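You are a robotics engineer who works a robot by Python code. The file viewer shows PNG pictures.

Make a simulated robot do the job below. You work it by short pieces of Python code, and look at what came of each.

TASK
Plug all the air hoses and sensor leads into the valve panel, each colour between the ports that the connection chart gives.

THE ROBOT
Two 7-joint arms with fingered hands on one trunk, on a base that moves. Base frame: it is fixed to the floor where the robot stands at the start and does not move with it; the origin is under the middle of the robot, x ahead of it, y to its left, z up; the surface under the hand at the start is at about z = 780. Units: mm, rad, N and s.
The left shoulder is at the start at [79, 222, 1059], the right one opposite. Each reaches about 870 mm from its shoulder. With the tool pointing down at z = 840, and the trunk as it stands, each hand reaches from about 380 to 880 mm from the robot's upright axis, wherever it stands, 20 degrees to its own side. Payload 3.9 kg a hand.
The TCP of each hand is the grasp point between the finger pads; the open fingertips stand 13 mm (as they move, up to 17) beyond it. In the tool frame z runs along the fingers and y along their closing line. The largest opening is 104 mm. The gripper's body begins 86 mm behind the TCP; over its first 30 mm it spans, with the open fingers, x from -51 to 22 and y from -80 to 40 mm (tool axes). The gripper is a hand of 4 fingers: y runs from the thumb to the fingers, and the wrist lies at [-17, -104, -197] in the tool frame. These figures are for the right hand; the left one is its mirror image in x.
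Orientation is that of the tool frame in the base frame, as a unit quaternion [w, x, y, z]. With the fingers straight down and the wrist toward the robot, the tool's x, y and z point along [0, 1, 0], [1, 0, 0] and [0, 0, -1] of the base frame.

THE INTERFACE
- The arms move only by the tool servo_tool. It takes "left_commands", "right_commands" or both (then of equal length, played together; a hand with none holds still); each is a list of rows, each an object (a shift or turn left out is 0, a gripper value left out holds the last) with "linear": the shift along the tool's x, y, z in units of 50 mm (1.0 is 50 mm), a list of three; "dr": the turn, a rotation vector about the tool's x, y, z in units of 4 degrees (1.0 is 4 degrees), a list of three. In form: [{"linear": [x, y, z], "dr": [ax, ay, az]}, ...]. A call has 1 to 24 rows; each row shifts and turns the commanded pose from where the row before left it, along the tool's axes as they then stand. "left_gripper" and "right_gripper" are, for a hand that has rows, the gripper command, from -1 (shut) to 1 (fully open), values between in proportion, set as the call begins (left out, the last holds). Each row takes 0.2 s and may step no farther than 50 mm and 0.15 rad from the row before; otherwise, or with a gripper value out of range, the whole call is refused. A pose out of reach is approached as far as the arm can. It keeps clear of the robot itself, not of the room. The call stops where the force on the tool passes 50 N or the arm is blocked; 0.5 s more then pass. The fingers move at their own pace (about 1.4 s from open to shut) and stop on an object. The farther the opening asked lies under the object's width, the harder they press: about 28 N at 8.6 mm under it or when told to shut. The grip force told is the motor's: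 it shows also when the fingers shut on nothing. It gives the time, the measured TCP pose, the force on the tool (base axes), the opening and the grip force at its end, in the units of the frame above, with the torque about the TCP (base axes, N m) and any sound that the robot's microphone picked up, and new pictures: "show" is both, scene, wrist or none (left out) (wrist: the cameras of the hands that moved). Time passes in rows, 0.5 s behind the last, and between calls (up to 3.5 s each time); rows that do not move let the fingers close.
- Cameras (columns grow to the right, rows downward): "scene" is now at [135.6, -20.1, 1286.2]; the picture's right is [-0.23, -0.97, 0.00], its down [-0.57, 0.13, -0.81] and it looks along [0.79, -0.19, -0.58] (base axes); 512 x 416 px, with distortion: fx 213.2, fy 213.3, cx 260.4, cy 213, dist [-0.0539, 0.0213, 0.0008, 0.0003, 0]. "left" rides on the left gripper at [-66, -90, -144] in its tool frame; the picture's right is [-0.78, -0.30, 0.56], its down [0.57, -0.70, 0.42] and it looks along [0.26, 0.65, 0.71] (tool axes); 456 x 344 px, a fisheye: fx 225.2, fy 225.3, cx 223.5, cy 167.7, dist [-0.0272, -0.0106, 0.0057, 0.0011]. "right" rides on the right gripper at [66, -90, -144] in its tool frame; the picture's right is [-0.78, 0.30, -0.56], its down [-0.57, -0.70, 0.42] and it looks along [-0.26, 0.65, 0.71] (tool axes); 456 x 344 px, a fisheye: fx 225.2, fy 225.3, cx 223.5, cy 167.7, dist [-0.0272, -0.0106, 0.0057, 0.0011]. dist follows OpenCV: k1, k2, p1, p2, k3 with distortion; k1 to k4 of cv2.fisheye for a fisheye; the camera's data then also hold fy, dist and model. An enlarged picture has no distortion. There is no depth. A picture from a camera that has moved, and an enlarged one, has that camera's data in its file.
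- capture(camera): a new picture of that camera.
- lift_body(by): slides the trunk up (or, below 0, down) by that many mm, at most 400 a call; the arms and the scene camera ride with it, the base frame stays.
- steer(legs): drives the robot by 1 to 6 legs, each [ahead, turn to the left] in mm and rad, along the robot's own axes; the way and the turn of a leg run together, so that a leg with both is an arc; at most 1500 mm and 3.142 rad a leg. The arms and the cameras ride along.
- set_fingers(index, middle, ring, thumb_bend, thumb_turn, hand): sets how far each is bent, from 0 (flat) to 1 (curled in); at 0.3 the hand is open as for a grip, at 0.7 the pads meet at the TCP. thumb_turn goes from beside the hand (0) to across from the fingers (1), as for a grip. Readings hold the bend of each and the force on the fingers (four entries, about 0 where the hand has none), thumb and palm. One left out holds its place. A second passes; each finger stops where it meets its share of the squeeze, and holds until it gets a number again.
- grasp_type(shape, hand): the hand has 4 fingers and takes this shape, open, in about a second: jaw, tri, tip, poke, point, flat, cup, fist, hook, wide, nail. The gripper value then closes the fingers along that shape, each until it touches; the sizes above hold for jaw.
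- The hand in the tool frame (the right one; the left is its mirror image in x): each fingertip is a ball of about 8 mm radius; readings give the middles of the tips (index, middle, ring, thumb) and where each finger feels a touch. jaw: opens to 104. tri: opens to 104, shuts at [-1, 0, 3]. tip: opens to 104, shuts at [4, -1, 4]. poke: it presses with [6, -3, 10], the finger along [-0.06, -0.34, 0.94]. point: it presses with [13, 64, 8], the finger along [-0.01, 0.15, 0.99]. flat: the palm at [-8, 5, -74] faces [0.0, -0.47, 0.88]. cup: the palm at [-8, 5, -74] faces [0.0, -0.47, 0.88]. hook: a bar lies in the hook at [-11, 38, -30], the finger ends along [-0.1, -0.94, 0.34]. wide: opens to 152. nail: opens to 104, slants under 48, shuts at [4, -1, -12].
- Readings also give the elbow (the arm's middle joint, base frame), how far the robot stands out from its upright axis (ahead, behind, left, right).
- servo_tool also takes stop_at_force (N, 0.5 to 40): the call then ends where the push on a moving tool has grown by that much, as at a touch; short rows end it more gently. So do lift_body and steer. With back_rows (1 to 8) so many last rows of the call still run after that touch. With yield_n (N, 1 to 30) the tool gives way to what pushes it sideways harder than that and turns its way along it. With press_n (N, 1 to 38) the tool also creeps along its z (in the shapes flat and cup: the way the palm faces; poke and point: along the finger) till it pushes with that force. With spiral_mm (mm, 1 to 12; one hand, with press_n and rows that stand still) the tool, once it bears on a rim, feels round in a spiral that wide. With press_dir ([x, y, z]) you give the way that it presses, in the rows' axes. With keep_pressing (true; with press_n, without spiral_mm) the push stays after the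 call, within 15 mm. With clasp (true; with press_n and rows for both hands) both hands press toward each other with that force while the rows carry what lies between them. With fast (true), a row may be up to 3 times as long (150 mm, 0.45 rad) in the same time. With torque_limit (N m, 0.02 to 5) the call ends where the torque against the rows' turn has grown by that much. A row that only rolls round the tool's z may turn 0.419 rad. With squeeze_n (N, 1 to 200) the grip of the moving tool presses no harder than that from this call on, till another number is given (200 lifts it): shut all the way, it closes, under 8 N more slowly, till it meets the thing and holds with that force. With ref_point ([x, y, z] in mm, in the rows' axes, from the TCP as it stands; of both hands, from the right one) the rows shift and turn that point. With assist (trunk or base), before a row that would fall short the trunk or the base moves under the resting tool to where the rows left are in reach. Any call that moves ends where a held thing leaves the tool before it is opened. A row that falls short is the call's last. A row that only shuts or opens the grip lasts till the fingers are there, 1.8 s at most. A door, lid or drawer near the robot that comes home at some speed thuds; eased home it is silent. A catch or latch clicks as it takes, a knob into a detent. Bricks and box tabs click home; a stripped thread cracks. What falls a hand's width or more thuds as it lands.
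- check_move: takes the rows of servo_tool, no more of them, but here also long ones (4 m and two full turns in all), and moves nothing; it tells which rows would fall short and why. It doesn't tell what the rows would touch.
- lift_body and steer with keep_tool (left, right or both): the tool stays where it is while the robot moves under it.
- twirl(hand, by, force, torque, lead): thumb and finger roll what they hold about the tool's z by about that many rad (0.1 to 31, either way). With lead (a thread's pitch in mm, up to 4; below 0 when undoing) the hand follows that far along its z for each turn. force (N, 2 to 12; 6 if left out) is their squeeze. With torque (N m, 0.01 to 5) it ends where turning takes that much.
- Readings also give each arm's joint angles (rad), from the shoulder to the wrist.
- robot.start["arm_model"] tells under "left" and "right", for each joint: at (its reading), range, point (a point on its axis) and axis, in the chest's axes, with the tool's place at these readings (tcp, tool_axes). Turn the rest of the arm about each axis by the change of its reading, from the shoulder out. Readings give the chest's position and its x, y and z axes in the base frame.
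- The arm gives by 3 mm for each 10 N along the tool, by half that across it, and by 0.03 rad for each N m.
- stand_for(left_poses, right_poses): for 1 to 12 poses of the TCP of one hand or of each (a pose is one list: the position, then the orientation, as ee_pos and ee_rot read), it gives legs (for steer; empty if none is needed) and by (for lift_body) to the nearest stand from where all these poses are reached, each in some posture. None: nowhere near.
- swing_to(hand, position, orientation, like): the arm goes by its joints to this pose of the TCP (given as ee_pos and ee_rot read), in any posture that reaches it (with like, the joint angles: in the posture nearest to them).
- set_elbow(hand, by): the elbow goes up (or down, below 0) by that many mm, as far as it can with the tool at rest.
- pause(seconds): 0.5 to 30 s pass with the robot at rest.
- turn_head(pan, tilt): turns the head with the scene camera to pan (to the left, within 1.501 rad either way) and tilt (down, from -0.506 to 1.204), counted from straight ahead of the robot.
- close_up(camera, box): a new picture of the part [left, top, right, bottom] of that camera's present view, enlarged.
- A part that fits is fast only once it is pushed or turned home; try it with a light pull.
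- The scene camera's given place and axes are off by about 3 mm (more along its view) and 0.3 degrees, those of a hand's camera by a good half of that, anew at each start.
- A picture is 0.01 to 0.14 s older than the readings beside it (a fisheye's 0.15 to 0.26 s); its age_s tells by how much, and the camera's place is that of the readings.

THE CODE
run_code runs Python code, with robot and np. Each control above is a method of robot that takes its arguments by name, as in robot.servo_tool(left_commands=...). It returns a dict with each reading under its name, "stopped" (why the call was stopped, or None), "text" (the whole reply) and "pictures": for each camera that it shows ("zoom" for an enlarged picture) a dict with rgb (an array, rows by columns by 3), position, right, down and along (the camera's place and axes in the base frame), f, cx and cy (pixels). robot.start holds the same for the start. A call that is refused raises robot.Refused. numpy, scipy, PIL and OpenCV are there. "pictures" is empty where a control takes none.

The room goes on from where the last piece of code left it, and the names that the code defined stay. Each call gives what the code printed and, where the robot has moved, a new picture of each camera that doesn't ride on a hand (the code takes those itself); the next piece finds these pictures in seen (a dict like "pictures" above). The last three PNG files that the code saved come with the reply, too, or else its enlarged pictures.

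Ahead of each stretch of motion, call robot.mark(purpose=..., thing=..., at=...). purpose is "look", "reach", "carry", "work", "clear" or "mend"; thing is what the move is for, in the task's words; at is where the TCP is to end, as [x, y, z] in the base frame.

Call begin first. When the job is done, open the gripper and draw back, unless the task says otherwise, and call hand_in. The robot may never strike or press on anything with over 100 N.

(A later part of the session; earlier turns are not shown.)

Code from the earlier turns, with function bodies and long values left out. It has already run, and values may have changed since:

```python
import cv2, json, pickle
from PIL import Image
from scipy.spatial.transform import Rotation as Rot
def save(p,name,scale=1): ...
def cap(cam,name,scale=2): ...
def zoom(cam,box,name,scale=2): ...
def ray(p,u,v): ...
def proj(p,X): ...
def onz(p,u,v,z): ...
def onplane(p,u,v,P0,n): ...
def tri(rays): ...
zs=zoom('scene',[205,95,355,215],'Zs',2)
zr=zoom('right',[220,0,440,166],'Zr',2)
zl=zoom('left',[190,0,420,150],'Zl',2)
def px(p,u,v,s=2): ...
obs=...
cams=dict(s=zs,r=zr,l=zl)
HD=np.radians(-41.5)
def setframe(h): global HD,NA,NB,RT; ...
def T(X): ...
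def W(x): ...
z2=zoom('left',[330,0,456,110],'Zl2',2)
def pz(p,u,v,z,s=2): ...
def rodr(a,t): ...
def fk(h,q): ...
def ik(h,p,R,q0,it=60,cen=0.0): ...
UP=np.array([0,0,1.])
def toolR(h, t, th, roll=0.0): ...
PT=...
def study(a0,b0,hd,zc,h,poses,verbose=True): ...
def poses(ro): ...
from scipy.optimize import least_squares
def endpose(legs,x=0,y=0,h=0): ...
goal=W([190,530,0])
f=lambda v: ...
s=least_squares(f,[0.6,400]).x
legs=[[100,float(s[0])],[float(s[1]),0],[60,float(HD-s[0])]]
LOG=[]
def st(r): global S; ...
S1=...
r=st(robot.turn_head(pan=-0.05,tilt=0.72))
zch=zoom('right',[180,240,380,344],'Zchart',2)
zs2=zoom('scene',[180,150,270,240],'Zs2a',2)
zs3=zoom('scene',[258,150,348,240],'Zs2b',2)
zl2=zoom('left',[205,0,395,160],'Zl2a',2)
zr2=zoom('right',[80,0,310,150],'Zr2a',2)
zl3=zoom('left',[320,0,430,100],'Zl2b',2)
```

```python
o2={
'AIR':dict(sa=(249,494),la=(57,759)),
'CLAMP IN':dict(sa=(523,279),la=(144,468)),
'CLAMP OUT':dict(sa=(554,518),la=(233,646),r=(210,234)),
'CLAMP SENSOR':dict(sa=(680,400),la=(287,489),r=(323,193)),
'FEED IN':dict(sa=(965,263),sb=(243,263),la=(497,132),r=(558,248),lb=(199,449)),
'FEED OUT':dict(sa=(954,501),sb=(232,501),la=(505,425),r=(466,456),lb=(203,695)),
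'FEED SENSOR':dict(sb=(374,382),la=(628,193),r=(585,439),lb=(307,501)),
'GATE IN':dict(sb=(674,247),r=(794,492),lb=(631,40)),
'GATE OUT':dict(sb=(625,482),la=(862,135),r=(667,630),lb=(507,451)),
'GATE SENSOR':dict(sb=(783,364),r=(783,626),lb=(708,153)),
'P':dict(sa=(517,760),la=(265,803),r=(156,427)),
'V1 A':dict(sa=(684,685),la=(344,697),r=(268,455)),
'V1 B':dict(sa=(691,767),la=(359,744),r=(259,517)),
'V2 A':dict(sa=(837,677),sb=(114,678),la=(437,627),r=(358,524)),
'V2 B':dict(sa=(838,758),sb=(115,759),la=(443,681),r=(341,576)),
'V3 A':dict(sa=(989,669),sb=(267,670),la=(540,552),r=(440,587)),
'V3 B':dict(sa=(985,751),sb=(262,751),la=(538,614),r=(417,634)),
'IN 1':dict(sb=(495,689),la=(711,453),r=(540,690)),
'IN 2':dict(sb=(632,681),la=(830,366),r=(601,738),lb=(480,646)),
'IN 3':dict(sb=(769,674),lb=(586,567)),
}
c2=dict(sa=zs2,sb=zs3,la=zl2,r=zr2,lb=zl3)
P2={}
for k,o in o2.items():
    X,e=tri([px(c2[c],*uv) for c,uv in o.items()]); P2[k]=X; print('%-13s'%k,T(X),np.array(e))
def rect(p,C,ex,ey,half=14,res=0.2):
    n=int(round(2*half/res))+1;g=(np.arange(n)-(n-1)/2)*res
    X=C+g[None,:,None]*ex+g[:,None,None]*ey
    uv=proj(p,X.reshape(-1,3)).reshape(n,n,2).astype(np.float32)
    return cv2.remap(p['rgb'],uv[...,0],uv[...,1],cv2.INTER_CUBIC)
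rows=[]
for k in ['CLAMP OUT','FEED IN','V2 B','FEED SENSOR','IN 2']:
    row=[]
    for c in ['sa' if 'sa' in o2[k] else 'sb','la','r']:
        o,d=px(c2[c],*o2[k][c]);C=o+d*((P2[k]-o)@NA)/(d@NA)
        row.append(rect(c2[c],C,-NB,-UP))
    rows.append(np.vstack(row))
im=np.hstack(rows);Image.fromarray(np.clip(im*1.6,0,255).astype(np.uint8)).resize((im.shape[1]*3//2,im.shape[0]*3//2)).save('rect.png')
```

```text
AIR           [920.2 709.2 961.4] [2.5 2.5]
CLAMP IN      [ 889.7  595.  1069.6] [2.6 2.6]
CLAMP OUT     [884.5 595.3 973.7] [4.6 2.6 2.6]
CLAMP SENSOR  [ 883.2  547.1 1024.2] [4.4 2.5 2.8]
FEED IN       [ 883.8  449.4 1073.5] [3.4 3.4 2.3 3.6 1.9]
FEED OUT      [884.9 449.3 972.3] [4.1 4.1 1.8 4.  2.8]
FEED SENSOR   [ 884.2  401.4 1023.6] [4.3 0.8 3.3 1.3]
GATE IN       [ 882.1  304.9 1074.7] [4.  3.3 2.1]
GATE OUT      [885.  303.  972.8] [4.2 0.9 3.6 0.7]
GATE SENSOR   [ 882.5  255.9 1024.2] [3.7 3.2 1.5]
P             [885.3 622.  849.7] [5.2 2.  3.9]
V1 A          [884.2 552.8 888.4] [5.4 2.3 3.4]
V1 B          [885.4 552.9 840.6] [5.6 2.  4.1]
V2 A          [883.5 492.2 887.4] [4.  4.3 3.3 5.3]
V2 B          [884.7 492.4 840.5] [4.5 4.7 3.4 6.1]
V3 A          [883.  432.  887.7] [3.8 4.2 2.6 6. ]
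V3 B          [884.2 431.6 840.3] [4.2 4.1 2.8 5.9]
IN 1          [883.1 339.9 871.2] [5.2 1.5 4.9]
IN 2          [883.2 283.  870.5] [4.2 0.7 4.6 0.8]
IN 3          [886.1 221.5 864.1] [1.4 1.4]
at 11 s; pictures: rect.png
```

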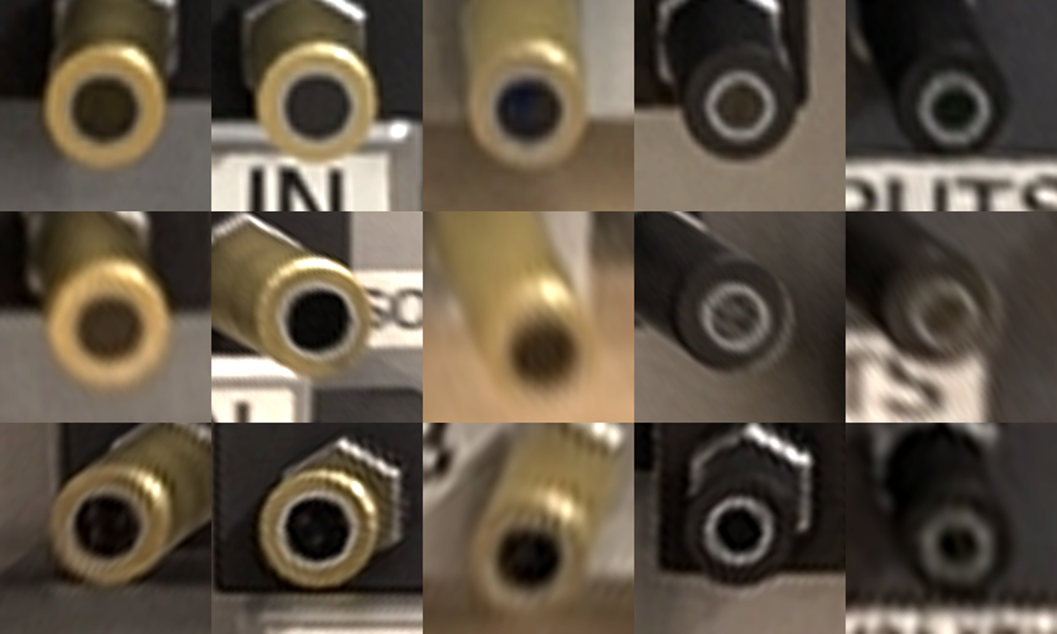

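```python
from scipy import ndimage as ndi
def ringkern(sensor,res=0.2):
    n=61;g=(np.arange(n)-30)*res;r=np.hypot(*np.meshgrid(g,g))
    if sensor: pos=((r>3.3)&(r<4.4));neg=((r>1.5)&(r<2.8))|((r>5.0)&(r<6.0))
    else: pos=((r>4.4)&(r<5.8));neg=(r>2.4)&(r<3.9)
    return (pos/pos.sum()-neg/neg.sum()).astype(np.float32)
def findport(p,C,sensor,search=2.5,ret=False):
    # C: guess on the face plane (3D), returns pixel of ring centre in p and the score
    res=0.2;half=6+search+0.4
    im=rect(p,C,-NB,-UP,half=half,res=res).astype(np.float32).mean(2)
    im=np.log(im+15)
    sc=cv2.matchTemplate(im,ringkern(sensor),cv2.TM_CCORR_NORMED*0+cv2.TM_CCORR)
    sc=ndi.gaussian_filter(sc,1.0,mode='nearest')
    i,j=np.unravel_index(sc.argmax(),sc.shape);di=dj=0
    edge=not(0<i<sc.shape[0]-1 and 0<j<sc.shape[1]-1)
    if not edge:
        di=0.5*(sc[i-1,j]-sc[i+1,j])/(sc[i-1,j]-2*sc[i,j]+sc[i+1,j]);dj=0.5*(sc[i,j-1]-sc[i,j+1])/(sc[i,j-1]-2*sc[i,j]+sc[i,j+1])
    X=C-NB*(j+dj-(sc.shape[1]-1)/2)*res-UP*(i+di-(sc.shape[0]-1)/2)*res
    return X,(0 if edge else float(sc[i,j]))
def issens(k): return 'SENSOR' in k or k.startswith('IN ')
def camR(p):
    R=np.stack([p['right'],p['down'],p['along']],1).astype(float);u,s,v=np.linalg.svd(R);return u@v
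OBS=[]   # (camera, station, position, R, unit ray in camera axes, name, sigma angle)
def addobs(cam,stn,p,X,name,sig=None):
    R=camR(p);o=np.array(p['position'],float);d=X-o;L=np.linalg.norm(d);d=R.T@d/L
    OBS.append((cam,stn,o,R,d,name,sig or max(0.15/L,0.35/p['f'])))
camname=dict(s='scene',sa='scene',sb='scene',r='right',l='left',la='left',lb='left')
for stn,oo,cc in ((0,obs,cams),(2,o2,c2)):
    for k,o in oo.items():
        for c,uv in o.items():
            if stn==0 and k=='IN 3' and c=='r': continue
            p=cc[c];o_,d=px(p,*uv);C=o_+d*((884-o_@NA)/(d@NA))
            X,s=findport(p,C,issens(k))
            if s>0.08: addobs(camname[c],stn,p,X,k)
            else: print('weak',stn,k,c,s)
NAMES=list(PT.keys())
CAL={c:np.zeros(6) for c in('scene','left','right')}
PORT={k:W(PT[k]) for k in NAMES}
def corr(p,cam):
    q=dict(p);R=camR(p);e=CAL[cam];Rn=R@Rot.from_rotvec(e[:3]).as_matrix()
    q['position']=np.array(p['position'])+R@e[3:];q['right'],q['down'],q['along']=Rn.T;return q
def BA(sig_pos=0.4,sig_rot=0.0008,verbose=True):
    global STN
    cams_=list(CAL);views=sorted({(o[0],o[1]) for o in OBS});vi={v:i for i,v in enumerate(views)}
    ci=np.array([cams_.index(o[0]) for o in OBS]);wi=np.array([vi[(o[0],o[1])] for o in OBS]);ni=np.array([NAMES.index(o[5]) for o in OBS])
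    O=np.array([o[2] for o in OBS]);Rs=np.array([o[3] for o in OBS]);D=np.array([o[4] for o in OBS]);sg=np.array([o[6] for o in OBS])
    def unpack(v): return v[:18].reshape(3,6)*[1e-3,1e-3,1e-3,1,1,1],v[18:58].reshape(20,2),v[58:60],v[60:].reshape(-1,6)*[1e-3,1e-3,1e-3,1,1,1]
    def pts(bz,pl): return np.c_[pl[0]+pl[1]*1e-3*(bz[:,0]-460),bz]@RT.T
    def f(v,full=False):
        cal,bz,pl,vw=unpack(v);X=pts(bz,pl)[ni];e=cal[ci]+vw[wi]
        c=np.einsum('nji,nj->ni',Rs,X-O)-e[:,3:];c=Rot.from_rotvec(-e[:,:3]).apply(c);L=np.linalg.norm(c,axis=1)
        r=np.cross(c/L[:,None],D)
        if full: return np.linalg.norm(r,axis=1)*L
        r=r/sg[:,None];n=np.linalg.norm(r,axis=1,keepdims=True);r=r*np.sqrt(np.log1p((n/2)**2+1e-12))*2/(n+1e-6)
        sc=np.array([[.004]*3+[2,2,4],[.0025]*3+[1.2,1.2,2.2],[.0025]*3+[1.2,1.2,2.2]])
        return np.r_[r.ravel(),(cal/sc).ravel(),(vw/([sig_rot]*3+[sig_pos]*3)).ravel()]
    v0=np.r_[(np.array([CAL[c] for c in cams_])/[1e-3,1e-3,1e-3,1,1,1]).ravel(),np.array([T(PORT[k])[1:] for k in NAMES]).ravel(),884,0,np.zeros(6*len(views))]
    s=least_squares(f,v0,x_scale=1.0)
    cal,bz,pl,vw=unpack(s.x)
    for i,c in enumerate(cams_): CAL[c]=cal[i]
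    for k,X in zip(NAMES,pts(bz,pl)): PORT[k]=X
    res=f(s.x,True);STN={v:vw[i] for v,i in vi.items()}
    if verbose:
        print('cost',s.cost,'n',len(OBS),'rms mm',np.sqrt((res**2).mean()),'plane',pl)
        for c in CAL: print(c,np.degrees(CAL[c][:3]).round(2).tolist(),CAL[c][3:])
        cov=np.linalg.inv(s.jac.T@s.jac);print('sd',np.sqrt(np.diag(cov))[[18,19,58,59]])
    return res
res=BA()
for v in STN: print(v,STN[v][:3]*1e3,STN[v][3:],np.mean([r for r,o in zip(res,OBS) if (o[0],o[1])==v]).round(2))
for k in NAMES: print('%-13s'%k,T(PORT[k]))
```

```text
weak 0 AIR s 0
weak 0 AIR r 0
weak 0 CLAMP IN r 0
weak 0 CLAMP OUT r 0
weak 0 CLAMP SENSOR r 0
weak 0 FEED IN r 0
weak 0 FEED OUT r 0
weak 0 FEED SENSOR r 0
weak 0 GATE IN r 0
weak 0 GATE OUT r 0
weak 0 GATE SENSOR r 0
weak 0 P r 0
weak 0 V1 A r 0
weak 0 V1 B s 0
weak 0 V1 B r 0
weak 0 V2 A s 0
weak 0 V2 A r 0
weak 0 V2 B s 0
weak 0 V2 B r 0
weak 0 V3 A s 0
weak 0 V3 B s 0
weak 0 V3 B r 0
weak 2 V1 A la 0
weak 2 V1 B la 0
weak 2 V2 A la 0
weak 2 V2 A r 0
weak 2 V2 B la 0
weak 2 V2 B r 0
weak 2 V3 A r 0
weak 2 V3 B la 0
weak 2 V3 B r 0
weak 2 IN 1 r 0
cost 6.632569328841271 n 89 rms mm 0.15750150948232258 plane [881.6   3.9]
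scene [0.24, -0.12, 0.11] [-1.4 -1.8 -0.6]
left [0.08, -0.02, 0.01] [ 1.  -0.5 -1.9]
right [-0.12, -0.08, 0.02] [-1.1  0.8 -1.1]
sd [1.2 1.4 0.9 2.3]
('left', 0) [-0.  -0.1  0. ] [-0.  0.  0.] 0.18
('left', 2) [0.2 0.1 0. ] [ 0.1 -0.1 -0.1] 0.1
('right', 0) [-0.6 -0.1  0.2] [0.  0.2 0.1] 0.57
('right', 2) [ 0.4 -0.1 -0.2] [-0.1 -0.2 -0.1] 0.09
('scene', 0) [ 0.2 -0.  -0. ] [-0.  -0.1  0.1] 0.08
('scene', 2) [-0.1 -0.1  0.1] [-0.   0.  -0.1] 0.02
AIR           [882.5 700.3 993.4]
CLAMP IN      [ 882.1  595.5 1076.3]
CLAMP OUT     [882.1 595.4 976.5]
CLAMP SENSOR  [ 881.9  547.5 1026.4]
FEED IN       [ 881.5  450.6 1076.4]
FEED OUT      [881.5 450.6 976.4]
FEED SENSOR   [ 881.4  402.7 1026.5]
GATE IN       [ 881.   305.8 1076.4]
GATE OUT      [881.  305.7 976.5]
GATE SENSOR   [ 880.8  257.8 1026.5]
P             [882.2 622.3 853.6]
V1 A          [881.9 553.4 890.5]
V1 B          [881.9 553.4 844.7]
V2 A          [881.7 493.5 890.6]
V2 B          [881.7 493.5 844.7]
V3 A          [881.5 433.6 890.7]
V3 B          [881.5 433.6 844.7]
IN 1          [881.1 340.7 873.7]
IN 2          [880.9 284.7 873.7]
IN 3          [880.7 228.7 873.7]
at 11 s; pictures: none, as the robot has not moved
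```

```python
def harvest(cam,stn,p,names=None,search=1.8,minpx=0.9,thr=0.12,verbose=False):
    pc=corr(p,cam);H,Wd=p['rgb'].shape[:2];out={}
    for k in (names or NAMES):
        X=PORT[k];d=X-pc['position'];L=np.linalg.norm(d)
        if d@pc['along']<10 or (d@NA)/L<0.3: continue
        u,v=proj(pc,X)[0];m=9*p['f']/L
        if not(m<u<Wd-m and m<v<H-m) or p['f']/L<minpx: continue
        Xf,s=findport(pc,X,issens(k),search=search)
        if s>thr:
            uv=proj(pc,Xf)[0];o,dd=ray(p,*uv);addobs(cam,stn,p,o+dd*L,k,sig=max(0.12/L,0.3/p['f']));out[k]=T(Xf-X)[1:]
            if verbose: print(k,out[k],round(s,2))
    return out
OBS=[]
for cam,stn,p in [('scene',0,zs),('right',0,zr),('left',0,zl),('left',0,z2),('scene',1,S1['zs']),('right',1,S1['zr']),('left',1,S1['zl']),('scene',2,zs2),('scene',2,zs3),('left',2,zl2),('left',2,zl3),('right',2,zr2)]:
    o=harvest(cam,stn,p,minpx=0.4);print(cam,stn,len(o),np.mean(list(o.values()),0) if o else '')
res=BA()
for v in STN: print(v,STN[v][:3]*1e3,STN[v][3:],np.mean([r for r,o in zip(res,OBS) if (o[0],o[1])==v]).round(2))
for k in NAMES: print('%-13s'%k,T(PORT[k]))
robot.mark(purpose='reach',thing='air hose plugs',at=S['right_ee_pos'])
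r=st(robot.grasp_type(shape='tip',hand='right'))
for k in r:
    if k.startswith('right'): print(k,r[k])
pr3=cap('right','R3');zz=zoom('scene',[310,170,410,290],'Zh')
```

```text
scene 0 20 [-0.1 -0.3]
right 0 1 [0.9 1.1]
left 0 0 
left 0 0 
scene 1 20 [-0.1 -0. ]
right 1 0 
left 1 0 
scene 2 13 [-0.1  0.1]
scene 2 13 [-0.1  0.1]
left 2 17 [ 0.2 -0.1]
left 2 13 [0.4 0.1]
right 2 17 [-0.3 -0.2]
cost 8.061933084425574 n 114 rms mm 0.138743849769666 plane [881.7   4.3]
scene [0.21, -0.12, 0.12] [-1.4 -2.2 -0.5]
left [0.1, -0.02, 0.03] [ 1.  -0.5 -1.9]
right [-0.07, -0.07, 0.02] [-1.   0.8 -0.8]
sd [1.2 1.3 1.  2.1]
('left', 2) [ 0.2 -0.   0. ] [ 0.1 -0.1 -0.1] 0.1
('right', 0) [-0.3 -0.1  0.2] [-0.   0.2  0.1] 1.04
('right', 2) [ 0.2  0.  -0.2] [-0.1 -0.1 -0.1] 0.08
('scene', 0) [ 0.2 -0.   0. ] [-0.  -0.1  0.1] 0.08
('scene', 1) [ 0.  -0.  -0.2] [ 0.  -0.  -0.1] 0.12
('scene', 2) [-0.1 -0.   0.2] [-0.1  0.  -0. ] 0.03
AIR           [882.7 700.3 993.4]
CLAMP IN      [ 882.3  595.5 1076.3]
CLAMP OUT     [882.3 595.4 976.5]
CLAMP SENSOR  [ 882.1  547.5 1026.4]
FEED IN       [ 881.6  450.6 1076.4]
FEED OUT      [881.6 450.6 976.4]
FEED SENSOR   [ 881.4  402.7 1026.4]
GATE IN       [ 881.   305.8 1076.4]
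GATE OUT      [881.  305.7 976.5]
GATE SENSOR   [ 880.8  257.8 1026.5]
P             [882.4 622.4 853.5]
V1 A          [882.1 553.4 890.4]
V1 B          [882.1 553.4 844.7]
V2 A          [881.8 493.5 890.5]
V2 B          [881.8 493.5 844.6]
V3 A          [881.6 433.6 890.6]
V3 B          [881.6 433.5 844.6]
IN 1          [881.2 340.7 873.6]
IN 2          [880.9 284.7 873.6]
IN 3          [880.7 228.7 873.6]
right_ee_pos [678.5, -202.6, 1014.6]
right_ee_rot [0.0, 0.916, 0.4, 0.0]
right_force [-0.4, 0.9, 0.4]
right_ft_torque [-0.01, -0.01, 0.01]
right_grip_width 98.2
right_grip_force 0.0
right_shape tip
right_bend [0.32, 0.9, 0.92, 0.3, 0.98]
right_finger forces [0.1, 0.0, 0.0, 0.1, 0.0, 0.1]
right_fingertips [[12.6, 57.4, 3.7], [-11.4, -3.2, -40.6], [-30.4, -6.6, -49.3], [-0.3, -60.1, 0.9]]
right_joint angles [0.173, 0.278, -0.126, 2.508, 0.175, -1.99, 0.356]
right_elbow [418.1, -48.2, 928.9]
at 12 s; pictures: scene, R3.png, Zh.png
```

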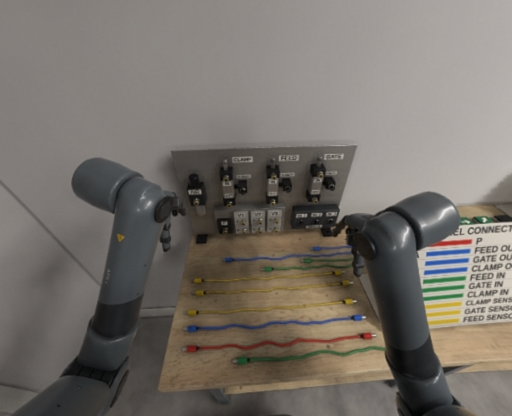

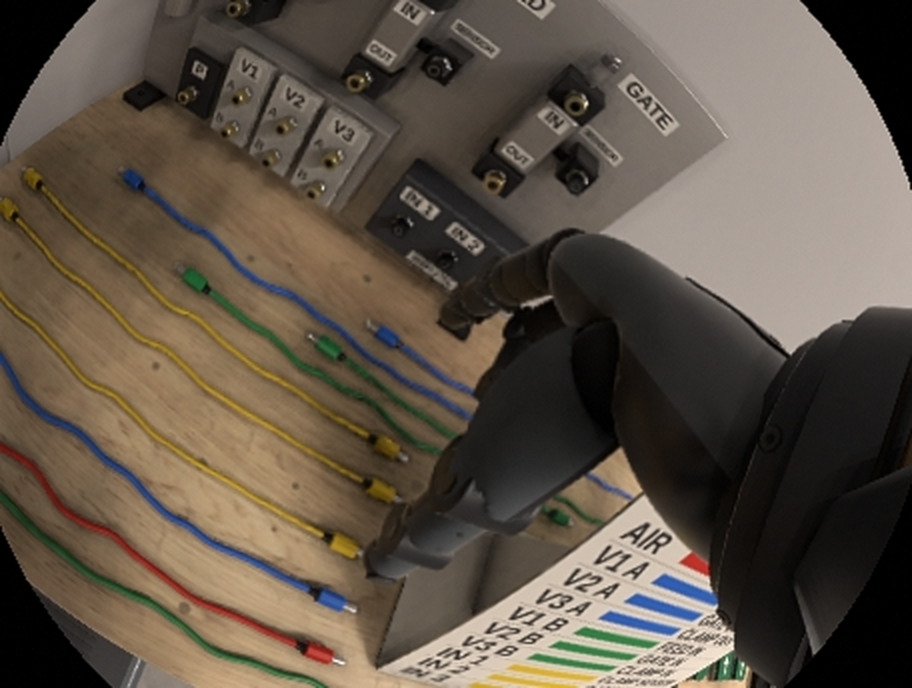

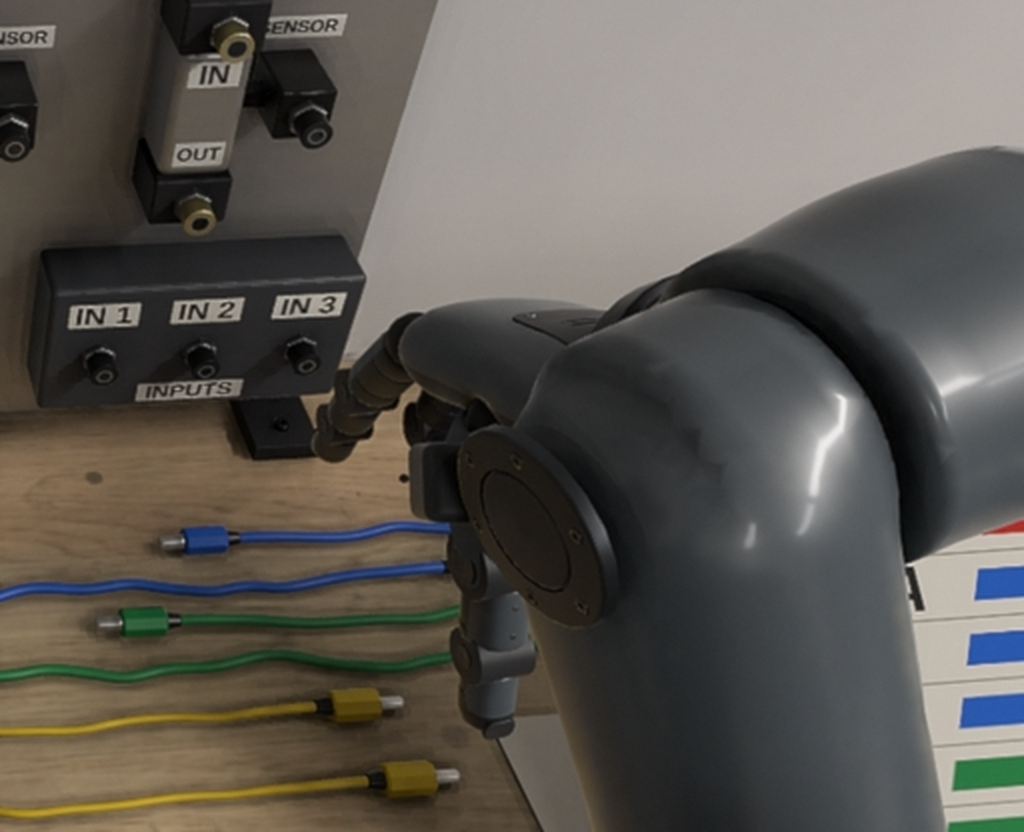

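```python
for nm,cam,p in [('r0','right',zr),('l0','left',zl),('l0b','left',z2),('r1','right',S1['zr']),('l1','left',S1['zl'])]:
    pc=corr(p,cam);print(nm,p['f'],p['cx'],p['cy'],pc['position'])
    for k in NAMES:
        X=PORT[k];u,v=proj(pc,X)[0]
        if not(10<u<446 and 10<v<446): continue
        Xf,s=findport(pc,X,issens(k),search=12)
        L=np.linalg.norm(X-pc['position'])
        if not issens(k): print('  ',k,T(Xf-X)[1:],round(s,2),'px',proj(pc,Xf)[0]-[u,v],round(L),'ang',round(np.degrees(np.arccos((X-pc['position'])@pc['along']/L))))
```

```text
r0 210.7 3.9 451.7 [ 358.9 -161.8 1019.2]
   AIR [1.9 0.6] 0.82 px [-0.2 -0.9] 773 ang 51
   CLAMP IN [1.1 1.1] 0.85 px [ 0.2 -1.1] 699 ang 55
   CLAMP OUT [1.1 1. ] 0.78 px [ 0.1 -0.9] 698 ang 47
   FEED IN [1.2 1.1] 0.81 px [ 0.3 -1.2] 609 ang 52
   FEED OUT [1.2 1.1] 0.83 px [ 0.2 -0.9] 607 ang 43
   GATE IN [1.1 1.2] 0.79 px [ 0.5 -1.2] 542 ang 52
   GATE OUT [1.1 1. ] 1.08 px [ 0.2 -0.9] 541 ang 41
   P [1.6 1. ] 0.58 px [-0.  -0.8] 735 ang 39
   V1 A [1.5 0.8] 0.71 px [-0.  -0.8] 681 ang 39
   V1 B [1.7 0.6] 0.63 px [-0.1 -0.7] 691 ang 36
   V2 A [1.3 0.9] 0.73 px [ 0.  -0.7] 644 ang 37
   V2 B [1.5 0.7] 0.7 px [-0.  -0.7] 654 ang 33
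   V3 A [1.2 1. ] 0.79 px [ 0.1 -0.7] 610 ang 35
   V3 B [1.1 1. ] 0.7 px [ 0.1 -0.6] 622 ang 31
l0 195.3 37.1 418.5 [ 427.3  131.  1052.6]
   AIR [-0.1 -0.1] 0.53 px [0.1 0. ] 726 ang 52
   CLAMP IN [ 0.1 -0.1] 0.64 px [-0.   0.2] 684 ang 62
   CLAMP OUT [-0.2  0.2] 0.65 px [ 0.  -0.2] 688 ang 55
   FEED OUT [-0.2  0.1] 0.91 px [ 0.1 -0.3] 657 ang 63
   P [-0.4  0.3] 0.52 px [ 0.1 -0.3] 721 ang 47
   V1 A [-0.3  0.3] 0.6 px [ 0.1 -0.3] 691 ang 52
   V1 B [-0.4  0.2] 0.54 px [ 0.1 -0.2] 703 ang 49
   V2 A [-0.2  0.3] 0.69 px [ 0.1 -0.3] 678 ang 55
   V2 B [-0.4  0.3] 0.56 px [ 0.2 -0.3] 690 ang 52
   V3 A [-0.3  0.1] 0.72 px [ 0.2 -0.3] 670 ang 58
   V3 B [-0.3  0.2] 0.62 px [ 0.2 -0.3] 683 ang 56
l0b 245.5 -70.7 526.3 [ 427.3  131.  1052.6]
   FEED OUT [-0.3  0.1] 1.03 px [ 0.2 -0.4] 657 ang 63
   V1 A [-0.3  0. ] 0.75 px [ 0.2 -0.2] 691 ang 52
   V1 B [-0.3 -0. ] 0.65 px [ 0.2 -0.1] 703 ang 49
   V2 A [-0.2  0.1] 0.84 px [ 0.1 -0.2] 678 ang 55
   V2 B [-0.4  0.1] 0.68 px [ 0.3 -0.2] 690 ang 52
   V3 A [-0.4  0.1] 0.81 px [ 0.3 -0.4] 670 ang 58
   V3 B [-0.4  0.1] 0.7 px [ 0.3 -0.3] 683 ang 56
r1 195.3 37.1 418.5 [ 359.1 -162.6 1158.3]
   AIR [-0.3  0.7] 0.66 px [ 0.2 -0.2] 790 ang 42
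   CLAMP IN [-0.9  0.7] 0.7 px [ 0.4 -0. ] 701 ang 44
   CLAMP OUT [-0.9  0.6] 0.55 px [0.3 0. ] 720 ang 37
   FEED IN [-0.5  0.7] 0.76 px [ 0.3 -0.1] 611 ang 40
   FEED OUT [-0.7  1. ] 0.71 px [ 0.4 -0.1] 632 ang 31
   GATE IN [-0.3  0.9] 0.86 px [ 0.5 -0.2] 545 ang 37
   GATE OUT [-0.5  1.3] 0.77 px [ 0.5 -0.2] 569 ang 27
   P [-0.6  1.2] 0.36 px [ 0.3 -0.2] 778 ang 31
   V1 A [-0.1  0.4] 0.55 px [ 0.1 -0.1] 720 ang 30
   V1 B [-0.7  1.1] 0.53 px [ 0.3 -0.1] 738 ang 27
   V2 A [-0.1  1.1] 0.57 px [ 0.2 -0.2] 685 ang 27
   V2 B [-0.4  1.1] 0.55 px [ 0.3 -0.1] 704 ang 24
   V3 A [-0.2  0.9] 0.56 px [ 0.2 -0.2] 654 ang 24
   V3 B [-0.   0.7] 0.53 px [ 0.1 -0.1] 674 ang 21
l1 215.6 -6.5 462.1 [ 428.4  130.2 1192.7]
   AIR [-0.7  1.6] 0.49 px [-0.1 -0.9] 749 ang 43
   CLAMP IN [-0.1  1.3] 0.69 px [-0.2 -1. ] 692 ang 53
   CLAMP OUT [-0.6  1.7] 0.58 px [-0. -1.] 716 ang 47
   FEED IN [0.2 1.4] 0.91 px [-0.3 -1.4] 661 ang 60
   FEED OUT [-0.1  1.9] 0.68 px [-0.1 -1.4] 686 ang 54
   GATE OUT [0.2 2.1] 0.71 px [ 0.3 -2.2] 686 ang 63
   P [-1.   2.4] 0.45 px [ 0.1 -1. ] 770 ang 39
   V1 A [-0.8  2.3] 0.51 px [ 0.1 -1.2] 735 ang 44
   V1 B [-0.9  2.4] 0.5 px [ 0.1 -1.1] 755 ang 42
   V2 A [-0.5  2.3] 0.56 px [ 0.1 -1.2] 723 ang 48
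   V2 B [-0.6  2.5] 0.49 px [ 0.1 -1.2] 743 ang 46
   V3 A [-0.3  2.3] 0.6 px [ 0.1 -1.3] 716 ang 51
   V3 B [-0.5  2.4] 0.58 px [ 0.2 -1.3] 737 ang 49
at 12 s; pictures: none, as the robot has not moved
```

```python
OBS=[]
for cam,stn,p in [('scene',0,zs),('right',0,zr),('left',0,zl),('scene',1,S1['zs']),('right',1,S1['zr']),('left',1,S1['zl']),('scene',2,zs2),('scene',2,zs3),('left',2,zl2),('left',2,zl3),('right',2,zr2)]:
    o=harvest(cam,stn,p,minpx=0.2,search=4)
res=BA(sig_rot=0.0013)
for k in ['P','V1 B','IN 3','CLAMP IN','GATE IN']: print(k,T(PORT[k]))
def cpx(p,cam,u,v,s=2): return px(corr(p,cam),u,v,s)
def trt(l):
    X,e=tri(l);return T(X),np.array(e)
print('knot',trt([cpx(zz,'scene',94,477),cpx(zl2,'left',676,577),cpx(zr2,'right',500,758)]))
print('knot2',trt([cpx(zl2,'left',595,749),cpx(zr2,'right',329,724)]))
print('chart top corner',trt([cpx(zs,'scene',829,545),cpx(zr,'right',479,680)]))
print('panel TL',trt([cpx(zs,'scene',66,67),cpx(zr,'right',249,207),cpx(zs2,'scene',11,6)]))
for n,uv in dict(ll=(35,498),baseback=(95,290),strut0=(195,370),strut1=(222,212),plateback=(340,243)).items():
    o,d=cpx(zch,'right',*uv);print(n,T(o+d*(779-o[2])/d[2]))
def Q(q): return Rot.from_quat([q[1],q[2],q[3],q[0]]).as_matrix()
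def pose(h,r=None):
    r=r or S;return np.array(r[h+'_ee_pos'],float),Q(r[h+'_ee_rot'])
def chest(r=None):
    r=r or S;return np.array(r['chest position'],float),np.array(r['chest axes'],float).T
def armpts(h,q,r=None):
    c,Rc=chest(r);x,R,pts,axs=fk(h,np.array(q));return Rc@x+c,Rc@R,pts@Rc.T+c,axs@Rc.T
ps3=cap('scene','S3');im=cv2.resize(ps3['rgb'],None,fx=2,fy=2,interpolation=cv2.INTER_CUBIC);pc=corr(ps3,'scene')
for h in('left','right'):
    x,R,pts,axs=armpts(h,S[h+'_joint angles']);print(h,x-pose(h)[0],T(pts[5]),T(axs[5]))
    sg=1 if h=='right' else -1
    for s_ in (-40,0,50,100):
        c=pts[5]+sg*axs[5]*s_;e1=np.cross(axs[5],UP);e1/=np.linalg.norm(e1);e2=np.cross(axs[5],e1)
        uv=proj(pc,[c+40*(np.cos(t)*e1+np.sin(t)*e2) for t in np.linspace(0,6.3,30)])*2+0.5
        cv2.polylines(im,[uv.astype(np.int32)],False,(255,255,0),1)
Image.fromarray(im).save('ov.png')
print(robot.check_move(right_commands=[{'linear':[0,1,0]}]))
```

```text
cost 12.853520126885483 n 184 rms mm 0.19969242851728103 plane [881.6   4.1]
scene [0.21, -0.12, 0.11] [-1.6 -2.4 -0. ]
left [0.06, -0.06, 0.05] [ 1.  -0.5 -1.9]
right [-0.08, -0.07, 0.01] [-1.2  0.7 -0.7]
sd [1.2 1.2 0.9 2. ]
P [882.3 622.5 853.8]
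V1 B [882.  553.6 844.9]
IN 3 [880.7 229.2 873.9]
CLAMP IN [ 882.2  595.6 1076.4]
GATE IN [ 881.   306.2 1076.5]
knot (array([893. , 332.3, 778.2]), array([1. , 1.2, 0.3]))
knot2 (array([823.2, 448.4, 778.4]), array([0.1, 0.1]))
chart top corner (array([ 669.3,  169. , 1044.2]), array([0.1, 0.1]))
panel TL (array([ 940.1,  752.8, 1149.4]), array([1. , 0.2, 1. ]))
ll [524.2 165.6 779. ]
baseback [620.3 168.4 779. ]
strut0 [604.1  82.9 779. ]
strut1 [701.4  87.1 779. ]
plateback [727.3 -34.9 779. ]
left [ 0.3  0.8 -0.3] [ 615.4  742.  1245.5] [-0.4 -0.9 -0.3]
right [0.5 1.2 0.8] [ 537.5  284.5 1212. ] [ 0.3 -0.9  0.2]
{'stopped': None, 'text': 'every row is in reach\nright fingertips at the last pose, as now bent (base frame): [[765.0, -267.0, 1012.0], [705.0, -243.0, 1056.0], [689.0, -254.0, 1064.0], [671.0, -196.0, 1014.0]]', 'every row is in reach': '', 'right fingertips at the last pose, as now bent (base frame)': [[765.0, -267.0, 1012.0], [705.0, -243.0, 1056.0], [689.0, -254.0, 1064.0], [671.0, -196.0, 1014.0]], 'pictures': {}}
at 12 s; pictures: scene, S3.png, ov.png
```

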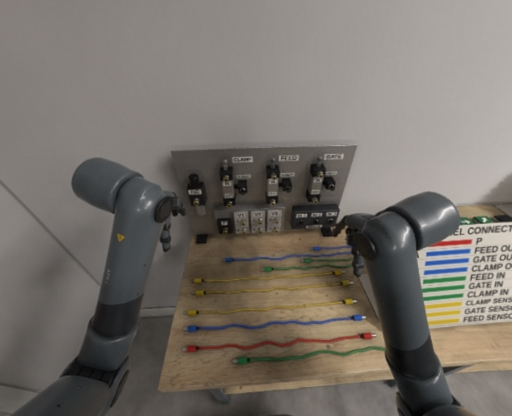

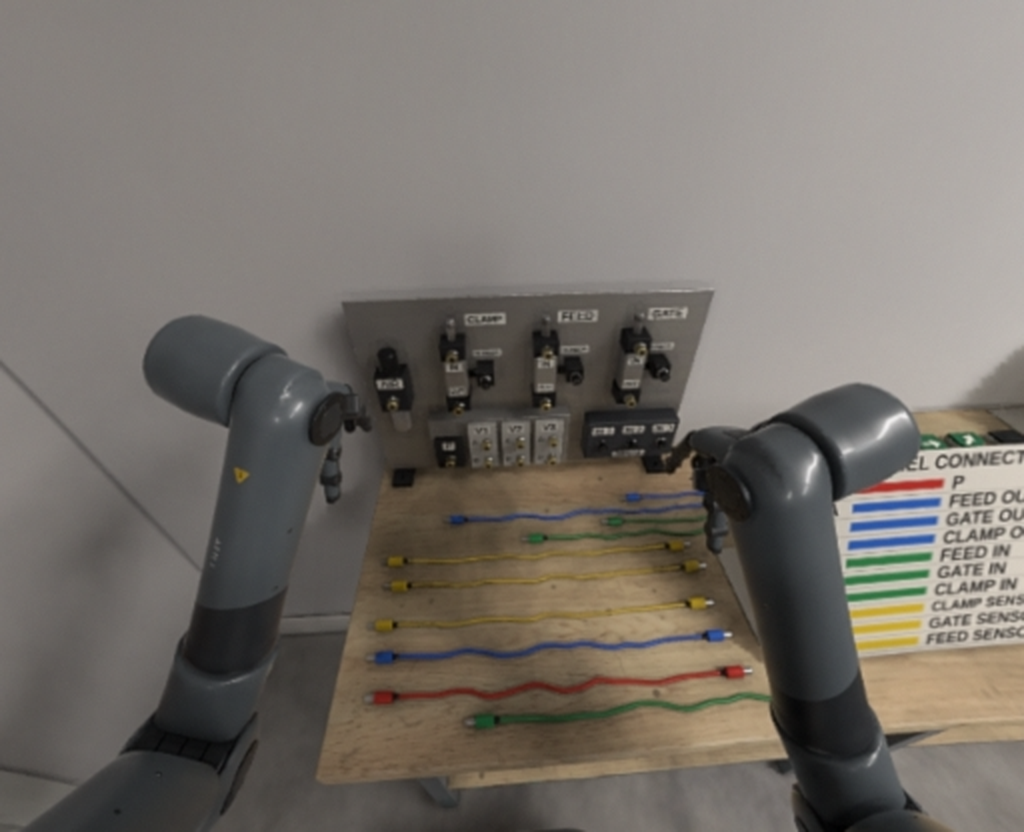

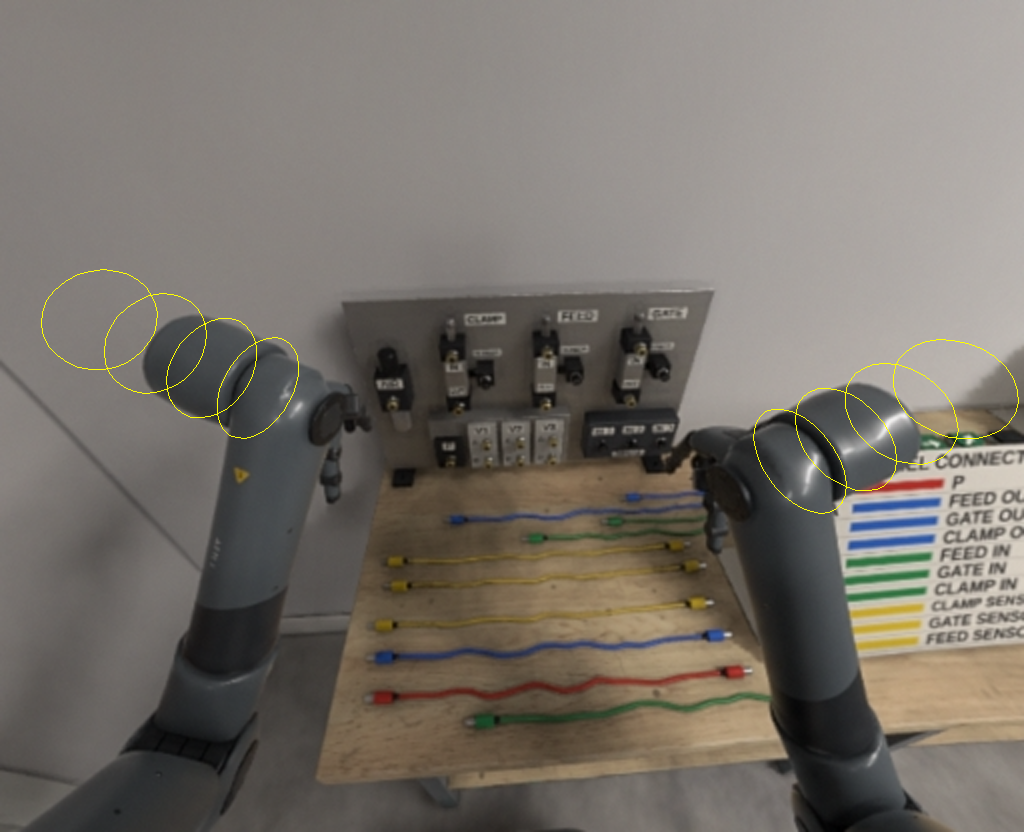

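```python
from scipy.interpolate import CubicSpline,PchipInterpolator
from scipy.spatial.transform import RotationSpline
ZT=778.6
PIN={'right':dict(c=np.array([4.,-1,5]),sk=0.22),'left':dict(c=np.array([-4.,-1,5]),sk=-0.22)}
def grip(h,P,t,th,roll=0.0):
    # tool pose that puts the pinch point at P (base frame), plug direction t
    Rp=toolR(h,t,th,roll); R=Rp@rodr(UP,PIN[h]['sk'])
    return np.array(P,float)-R@PIN[h]['c'],R
def mkpath(p0,R0,wps,v=34.,w=0.12,ease=True,nmin=2):
    P=np.array([p0]+[x[0] for x in wps]);Rs=Rot.from_matrix(np.array([R0]+[x[1] for x in wps]))
    seg=np.array([max(np.linalg.norm(P[i+1]-P[i])/v,(Rs[i].inv()*Rs[i+1]).magnitude()/w,1e-3) for i in range(len(wps))])
    s=np.r_[0,np.cumsum(seg)]
    fp=PchipInterpolator(s,P@RT);rv=(Rs[0].inv()*Rs).as_rotvec();fr=PchipInterpolator(s,rv)
    n=max(nmin,int(np.ceil(s[-1]+(1.5 if ease else 0))))
    while True:
        sp=np.ones(n)
        if ease and n>=4: sp[0]=0.55;sp[-1]=0.35;sp[-2]=0.75
        u=np.cumsum(sp)/sp.sum()*s[-1]
        out=[(RT@fp(x),(Rs[0]*Rot.from_rotvec(fr(x))).as_matrix()) for x in u]
        pp=[(p0,R0)]+out
        if all(np.linalg.norm(b[0]-a[0])<48 and Rot.from_matrix(a[1].T@b[1]).magnitude()<0.145 for a,b in zip(pp,pp[1:])): return out
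        n+=1
def torows(p0,R0,path):
    rows=[]
    for p,R in path:
        rows.append({'linear':(R0.T@(p-p0)/50).tolist(),'dr':(Rot.from_matrix(R0.T@R).as_rotvec()/np.radians(4)).tolist()});p0,R0=p,R
    return rows
HANDS=[((12,38,-20),11),((12,30,-65),14),((-33,30,-27),10),((-31,0,-27),10),((-38,22,-68),14),((-13,-5,-95),36),((0,-35,-25),12),((0,-50,-70),18),((-17,-60,-140),42),((68,-95,-150),18)]
def spheres(h,q,r=None):
    x,R,pts,axs=armpts(h,q,r);sg=1 if h=='right' else -1;out=[]
    for c,rad in HANDS: out.append((x+R@(np.array(c)*[sg,1,1]),rad,'hand'))
    wi=pts[5]-sg*axs[5]*50
    out+=[(pts[5],47,'wrist'),(wi,47,'wrist')]
    for u in np.linspace(0,1,9): out.append((pts[3]+(wi-pts[3])*u,44 if u>0.1 else 60,'fore'))
    for u in np.linspace(0,1,4): out.append((pts[1]+(pts[3]-pts[1])*u,58,'upper'))
    return out,pts
CH0=np.array([524,167,779.]);CHU=np.array([669-524,0,1044-779.]);CHL=np.linalg.norm(CHU);CHU/=CHL
def chartd(x):
    d=x-CH0;u=np.clip(d@CHU,0,CHL);b=np.clip(d[1],-430,2);return np.linalg.norm(d-u*CHU-[0,b,0])-4
def clear(h,q,r=None):
    sp,pts=spheres(h,q,r);X=T(np.array([s[0] for s in sp]));rad=np.array([s[1] for s in sp])
    dc=np.array([chartd(x) for x in X])-rad;dt=np.where(X[:,0]+rad>436,X[:,2]-ZT-rad,999);dp=881-X[:,0]-rad
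    return dict(chart=(round(dc.min()),sp[dc.argmin()][2]),table=round(dt.min()),panel=round(dp.min()),elb=T(pts[3]).round())
def follow(h,path,q0=None,r=None):
    c,Rc=chest(r);q=np.array((r or S)[h+'_joint angles']) if q0 is None else q0;out=[]
    for p,R in path:
        q,e,_=ik(h,Rc.T@(p-c),Rc.T@R,q,it=25);out.append((q,e))
    return out
def report(h,path,step=3,q0=None):
    f=follow(h,path,q0);cl=[clear(h,q) for q,e in f]
    for i in sorted(set(range(0,len(f),step))|{len(f)-1}) if step else [len(f)-1]:
        print(i,T(path[i][0]).round(),np.array2string(f[i][0],precision=2),'e%.1f'%f[i][1],cl[i])
    print('min chart',min(c['chart'] for c in cl),'table',min(c['table'] for c in cl),'panel',min(c['panel'] for c in cl),'maxerr %.1f'%max(e for q,e in f))
    return f
def check(h,path):
    p0,R0=pose(h);rows=torows(p0,R0,path)
    if len(rows)>24:
        idx=np.unique(np.linspace(0,len(path)-1,24).round().astype(int));rows=torows(p0,R0,[path[i] for i in idx])
    return robot.check_move(**{h+'_commands':rows})['text'].split('\n'+h+' fingertips')[0]
def run(h,path,g=None,**kw):
    p0,R0=pose(h);rows=torows(p0,R0,path);r=None
    for i in range(0,len(rows),24):
        a={h+'_commands':rows[i:i+24]}
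        if g is not None and i==0: a[h+'_gripper']=g
        r=st(robot.servo_tool(**a,**kw))
        if r['stopped']: break
    p,R=pose(h)
    print('t',r['time'],h,'at',T(p),'err',T(p-path[-1][0]),'rot %.3f'%Rot.from_matrix(R.T@path[-1][1]).magnitude(),'F',T(r[h+'_force']),'w',r[h+'_grip_width'],'gf',r[h+'_grip_force'])
    return r
def gval(w): return w/52-1
def topview(p,cam,ac,bc,half=40,res=0.25,z=None):
    return rect(corr(p,cam),W([ac,bc,z or ZT+7]),-NB,-NA,half=half,res=res)
TH=np.radians(30)
ims=[topview(zz,'scene',785,328),topview(zl3,'left',785,328),topview(zr2,'right',785,328)]
for im in ims:
    cv2.drawMarker(im,(160,160),(255,255,255),cv2.MARKER_CROSS,12,1)
Image.fromarray(np.hstack(ims)).save('tv.png')
p0,R0=pose('right')
path=mkpath(p0,R0,[grip('right',W([730,385,915]),NB,np.radians(18)),grip('right',W([785,340,830]),NB,TH)])
f=report('right',path,2);print(check('right',path))
f2=report('right',mkpath(*path[-1],[grip('right',W([785,328,ZT+9]),NB,TH)]),0,q0=f[-1][0])
```

```text
0 [ 653.  315. 1005.] [ 0.17  0.25 -0.17  2.47  0.13 -1.95  0.41] e0.0 {'chart': (90, 'hand'), 'table': 202, 'panel': 179, 'elb': array([343., 247., 925.])}
2 [689. 360. 969.] [ 0.17  0.17 -0.27  2.31  0.05 -1.81  0.57] e0.0 {'chart': (125, 'hand'), 'table': 155, 'panel': 142, 'elb': array([342., 274., 919.])}
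4 [723. 379. 928.] [ 0.15  0.11 -0.25  2.16  0.07 -1.64  0.64] e0.0 {'chart': (122, 'hand'), 'table': 143, 'panel': 108, 'elb': array([337., 290., 916.])}
6 [754. 371. 884.] [ 0.15  0.09 -0.16  2.01  0.19 -1.46  0.6 ] e0.0 {'chart': (83, 'wrist'), 'table': 105, 'panel': 76, 'elb': array([335., 292., 915.])}
8 [780. 342. 841.] [ 0.16  0.12 -0.04  1.84  0.35 -1.32  0.51] e0.0 {'chart': (35, 'wrist'), 'table': 57, 'panel': 50, 'elb': array([341., 282., 918.])}
9 [785. 334. 832.] [ 0.17  0.12 -0.02  1.8   0.39 -1.29  0.48] e0.0 {'chart': (26, 'wrist'), 'table': 48, 'panel': 45, 'elb': array([343., 279., 919.])}
min chart (26, 'wrist') table 48 panel 45 maxerr 0.0
every row is in reach
2 [785. 322. 790.] [ 0.15  0.13 -0.01  1.7   0.42 -1.19  0.42] e0.0 {'chart': (26, 'wrist'), 'table': 5, 'panel': 45, 'elb': array([336., 277., 917.])}
min chart (25, 'wrist') table 5 panel 45 maxerr 0.0
at 12 s; pictures: scene, tv.png
```

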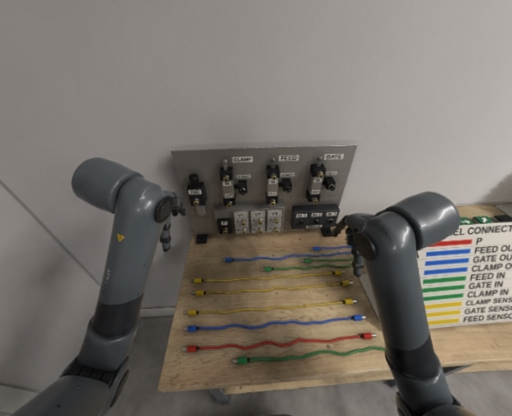

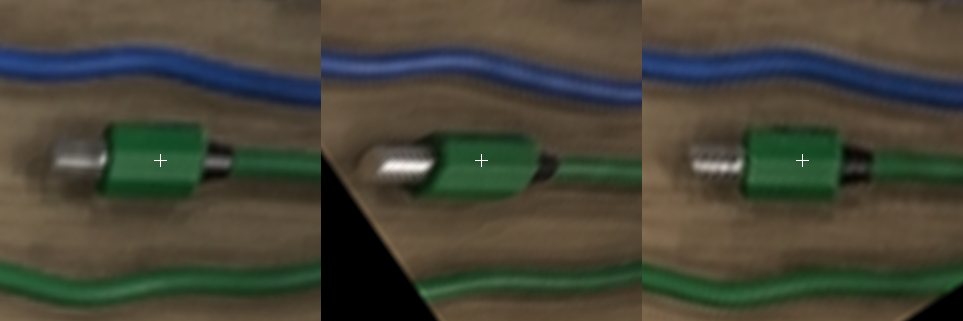

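```python
p0,R0=pose('right')
path=mkpath(p0,R0,[grip('right',W([730,385,915]),NB,np.radians(18)),grip('right',W([784,348,835]),NB,TH)])
robot.mark(purpose='reach',thing='green air hose plug',at=path[-1][0].tolist())
r=run('right',path,g=gval(25))
for k in ['right_fingertips','right_bend','right_joint angles','chest position']: print(k,r[k])
print(T(r['right_elbow']),clear('right',r['right_joint angles']))
def zoomat(cam,X,half,name=None,scale=1,full=None):
    # enlarged picture of the region of +-half mm about X
    full=full or robot.capture(camera=cam)['pictures'][cam];pc=corr(full,cam)
    u,v=proj(pc,X)[0];L=np.linalg.norm(X-pc['position']);H,Wd=full['rgb'].shape[:2]
    m=max(half*full['f']/L,36 if cam!='scene' else 35)
    box=[max(0,u-m),max(0,v-m),min(Wd,u+m),min(H,v+m)]
    if not(0<=u<Wd and 0<=v<H): return None
    p=robot.close_up(camera=cam,box=[int(round(b)) for b in box])['pictures']['zoom']
    if name: save(p,name,scale)
    return p
Xp=pose('right')[0]
a1=zoomat('right',Xp-[0,0,20],60,'a1',1.6);a2=zoomat('left',Xp+[0,0,30],110,'a2',1.6);a3=zoomat('scene',Xp+[0,0,30],130,'a3',1.6)
```

```text
t 14.5 right at [785.3 341.1 838.3] err [ 1.2 -0.8  1. ] rot 0.001 F [-0.1 -0.5 -0.2] w 25.2 gf 0.0
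right_fingertips [[7.6, 18.4, 4.2], [-10.9, -3.0, -45.6], [-30.4, -7.4, -54.1], [-0.1, -21.1, 2.9]]
right_bend [0.61, 0.93, 0.95, 0.6, 1.0]
right_joint angles [0.166, 0.223, -0.099, 1.822, 0.442, -1.262, 0.585]
chest position [504.8, 272.3, 1196.6]
[342.3 250.2 923.4] {'chart': (32, 'wrist'), 'table': 54, 'panel': 46, 'elb': array([341., 253., 923.])}
at 15 s; pictures: scene, a1.png, a2.png, a3.png
```

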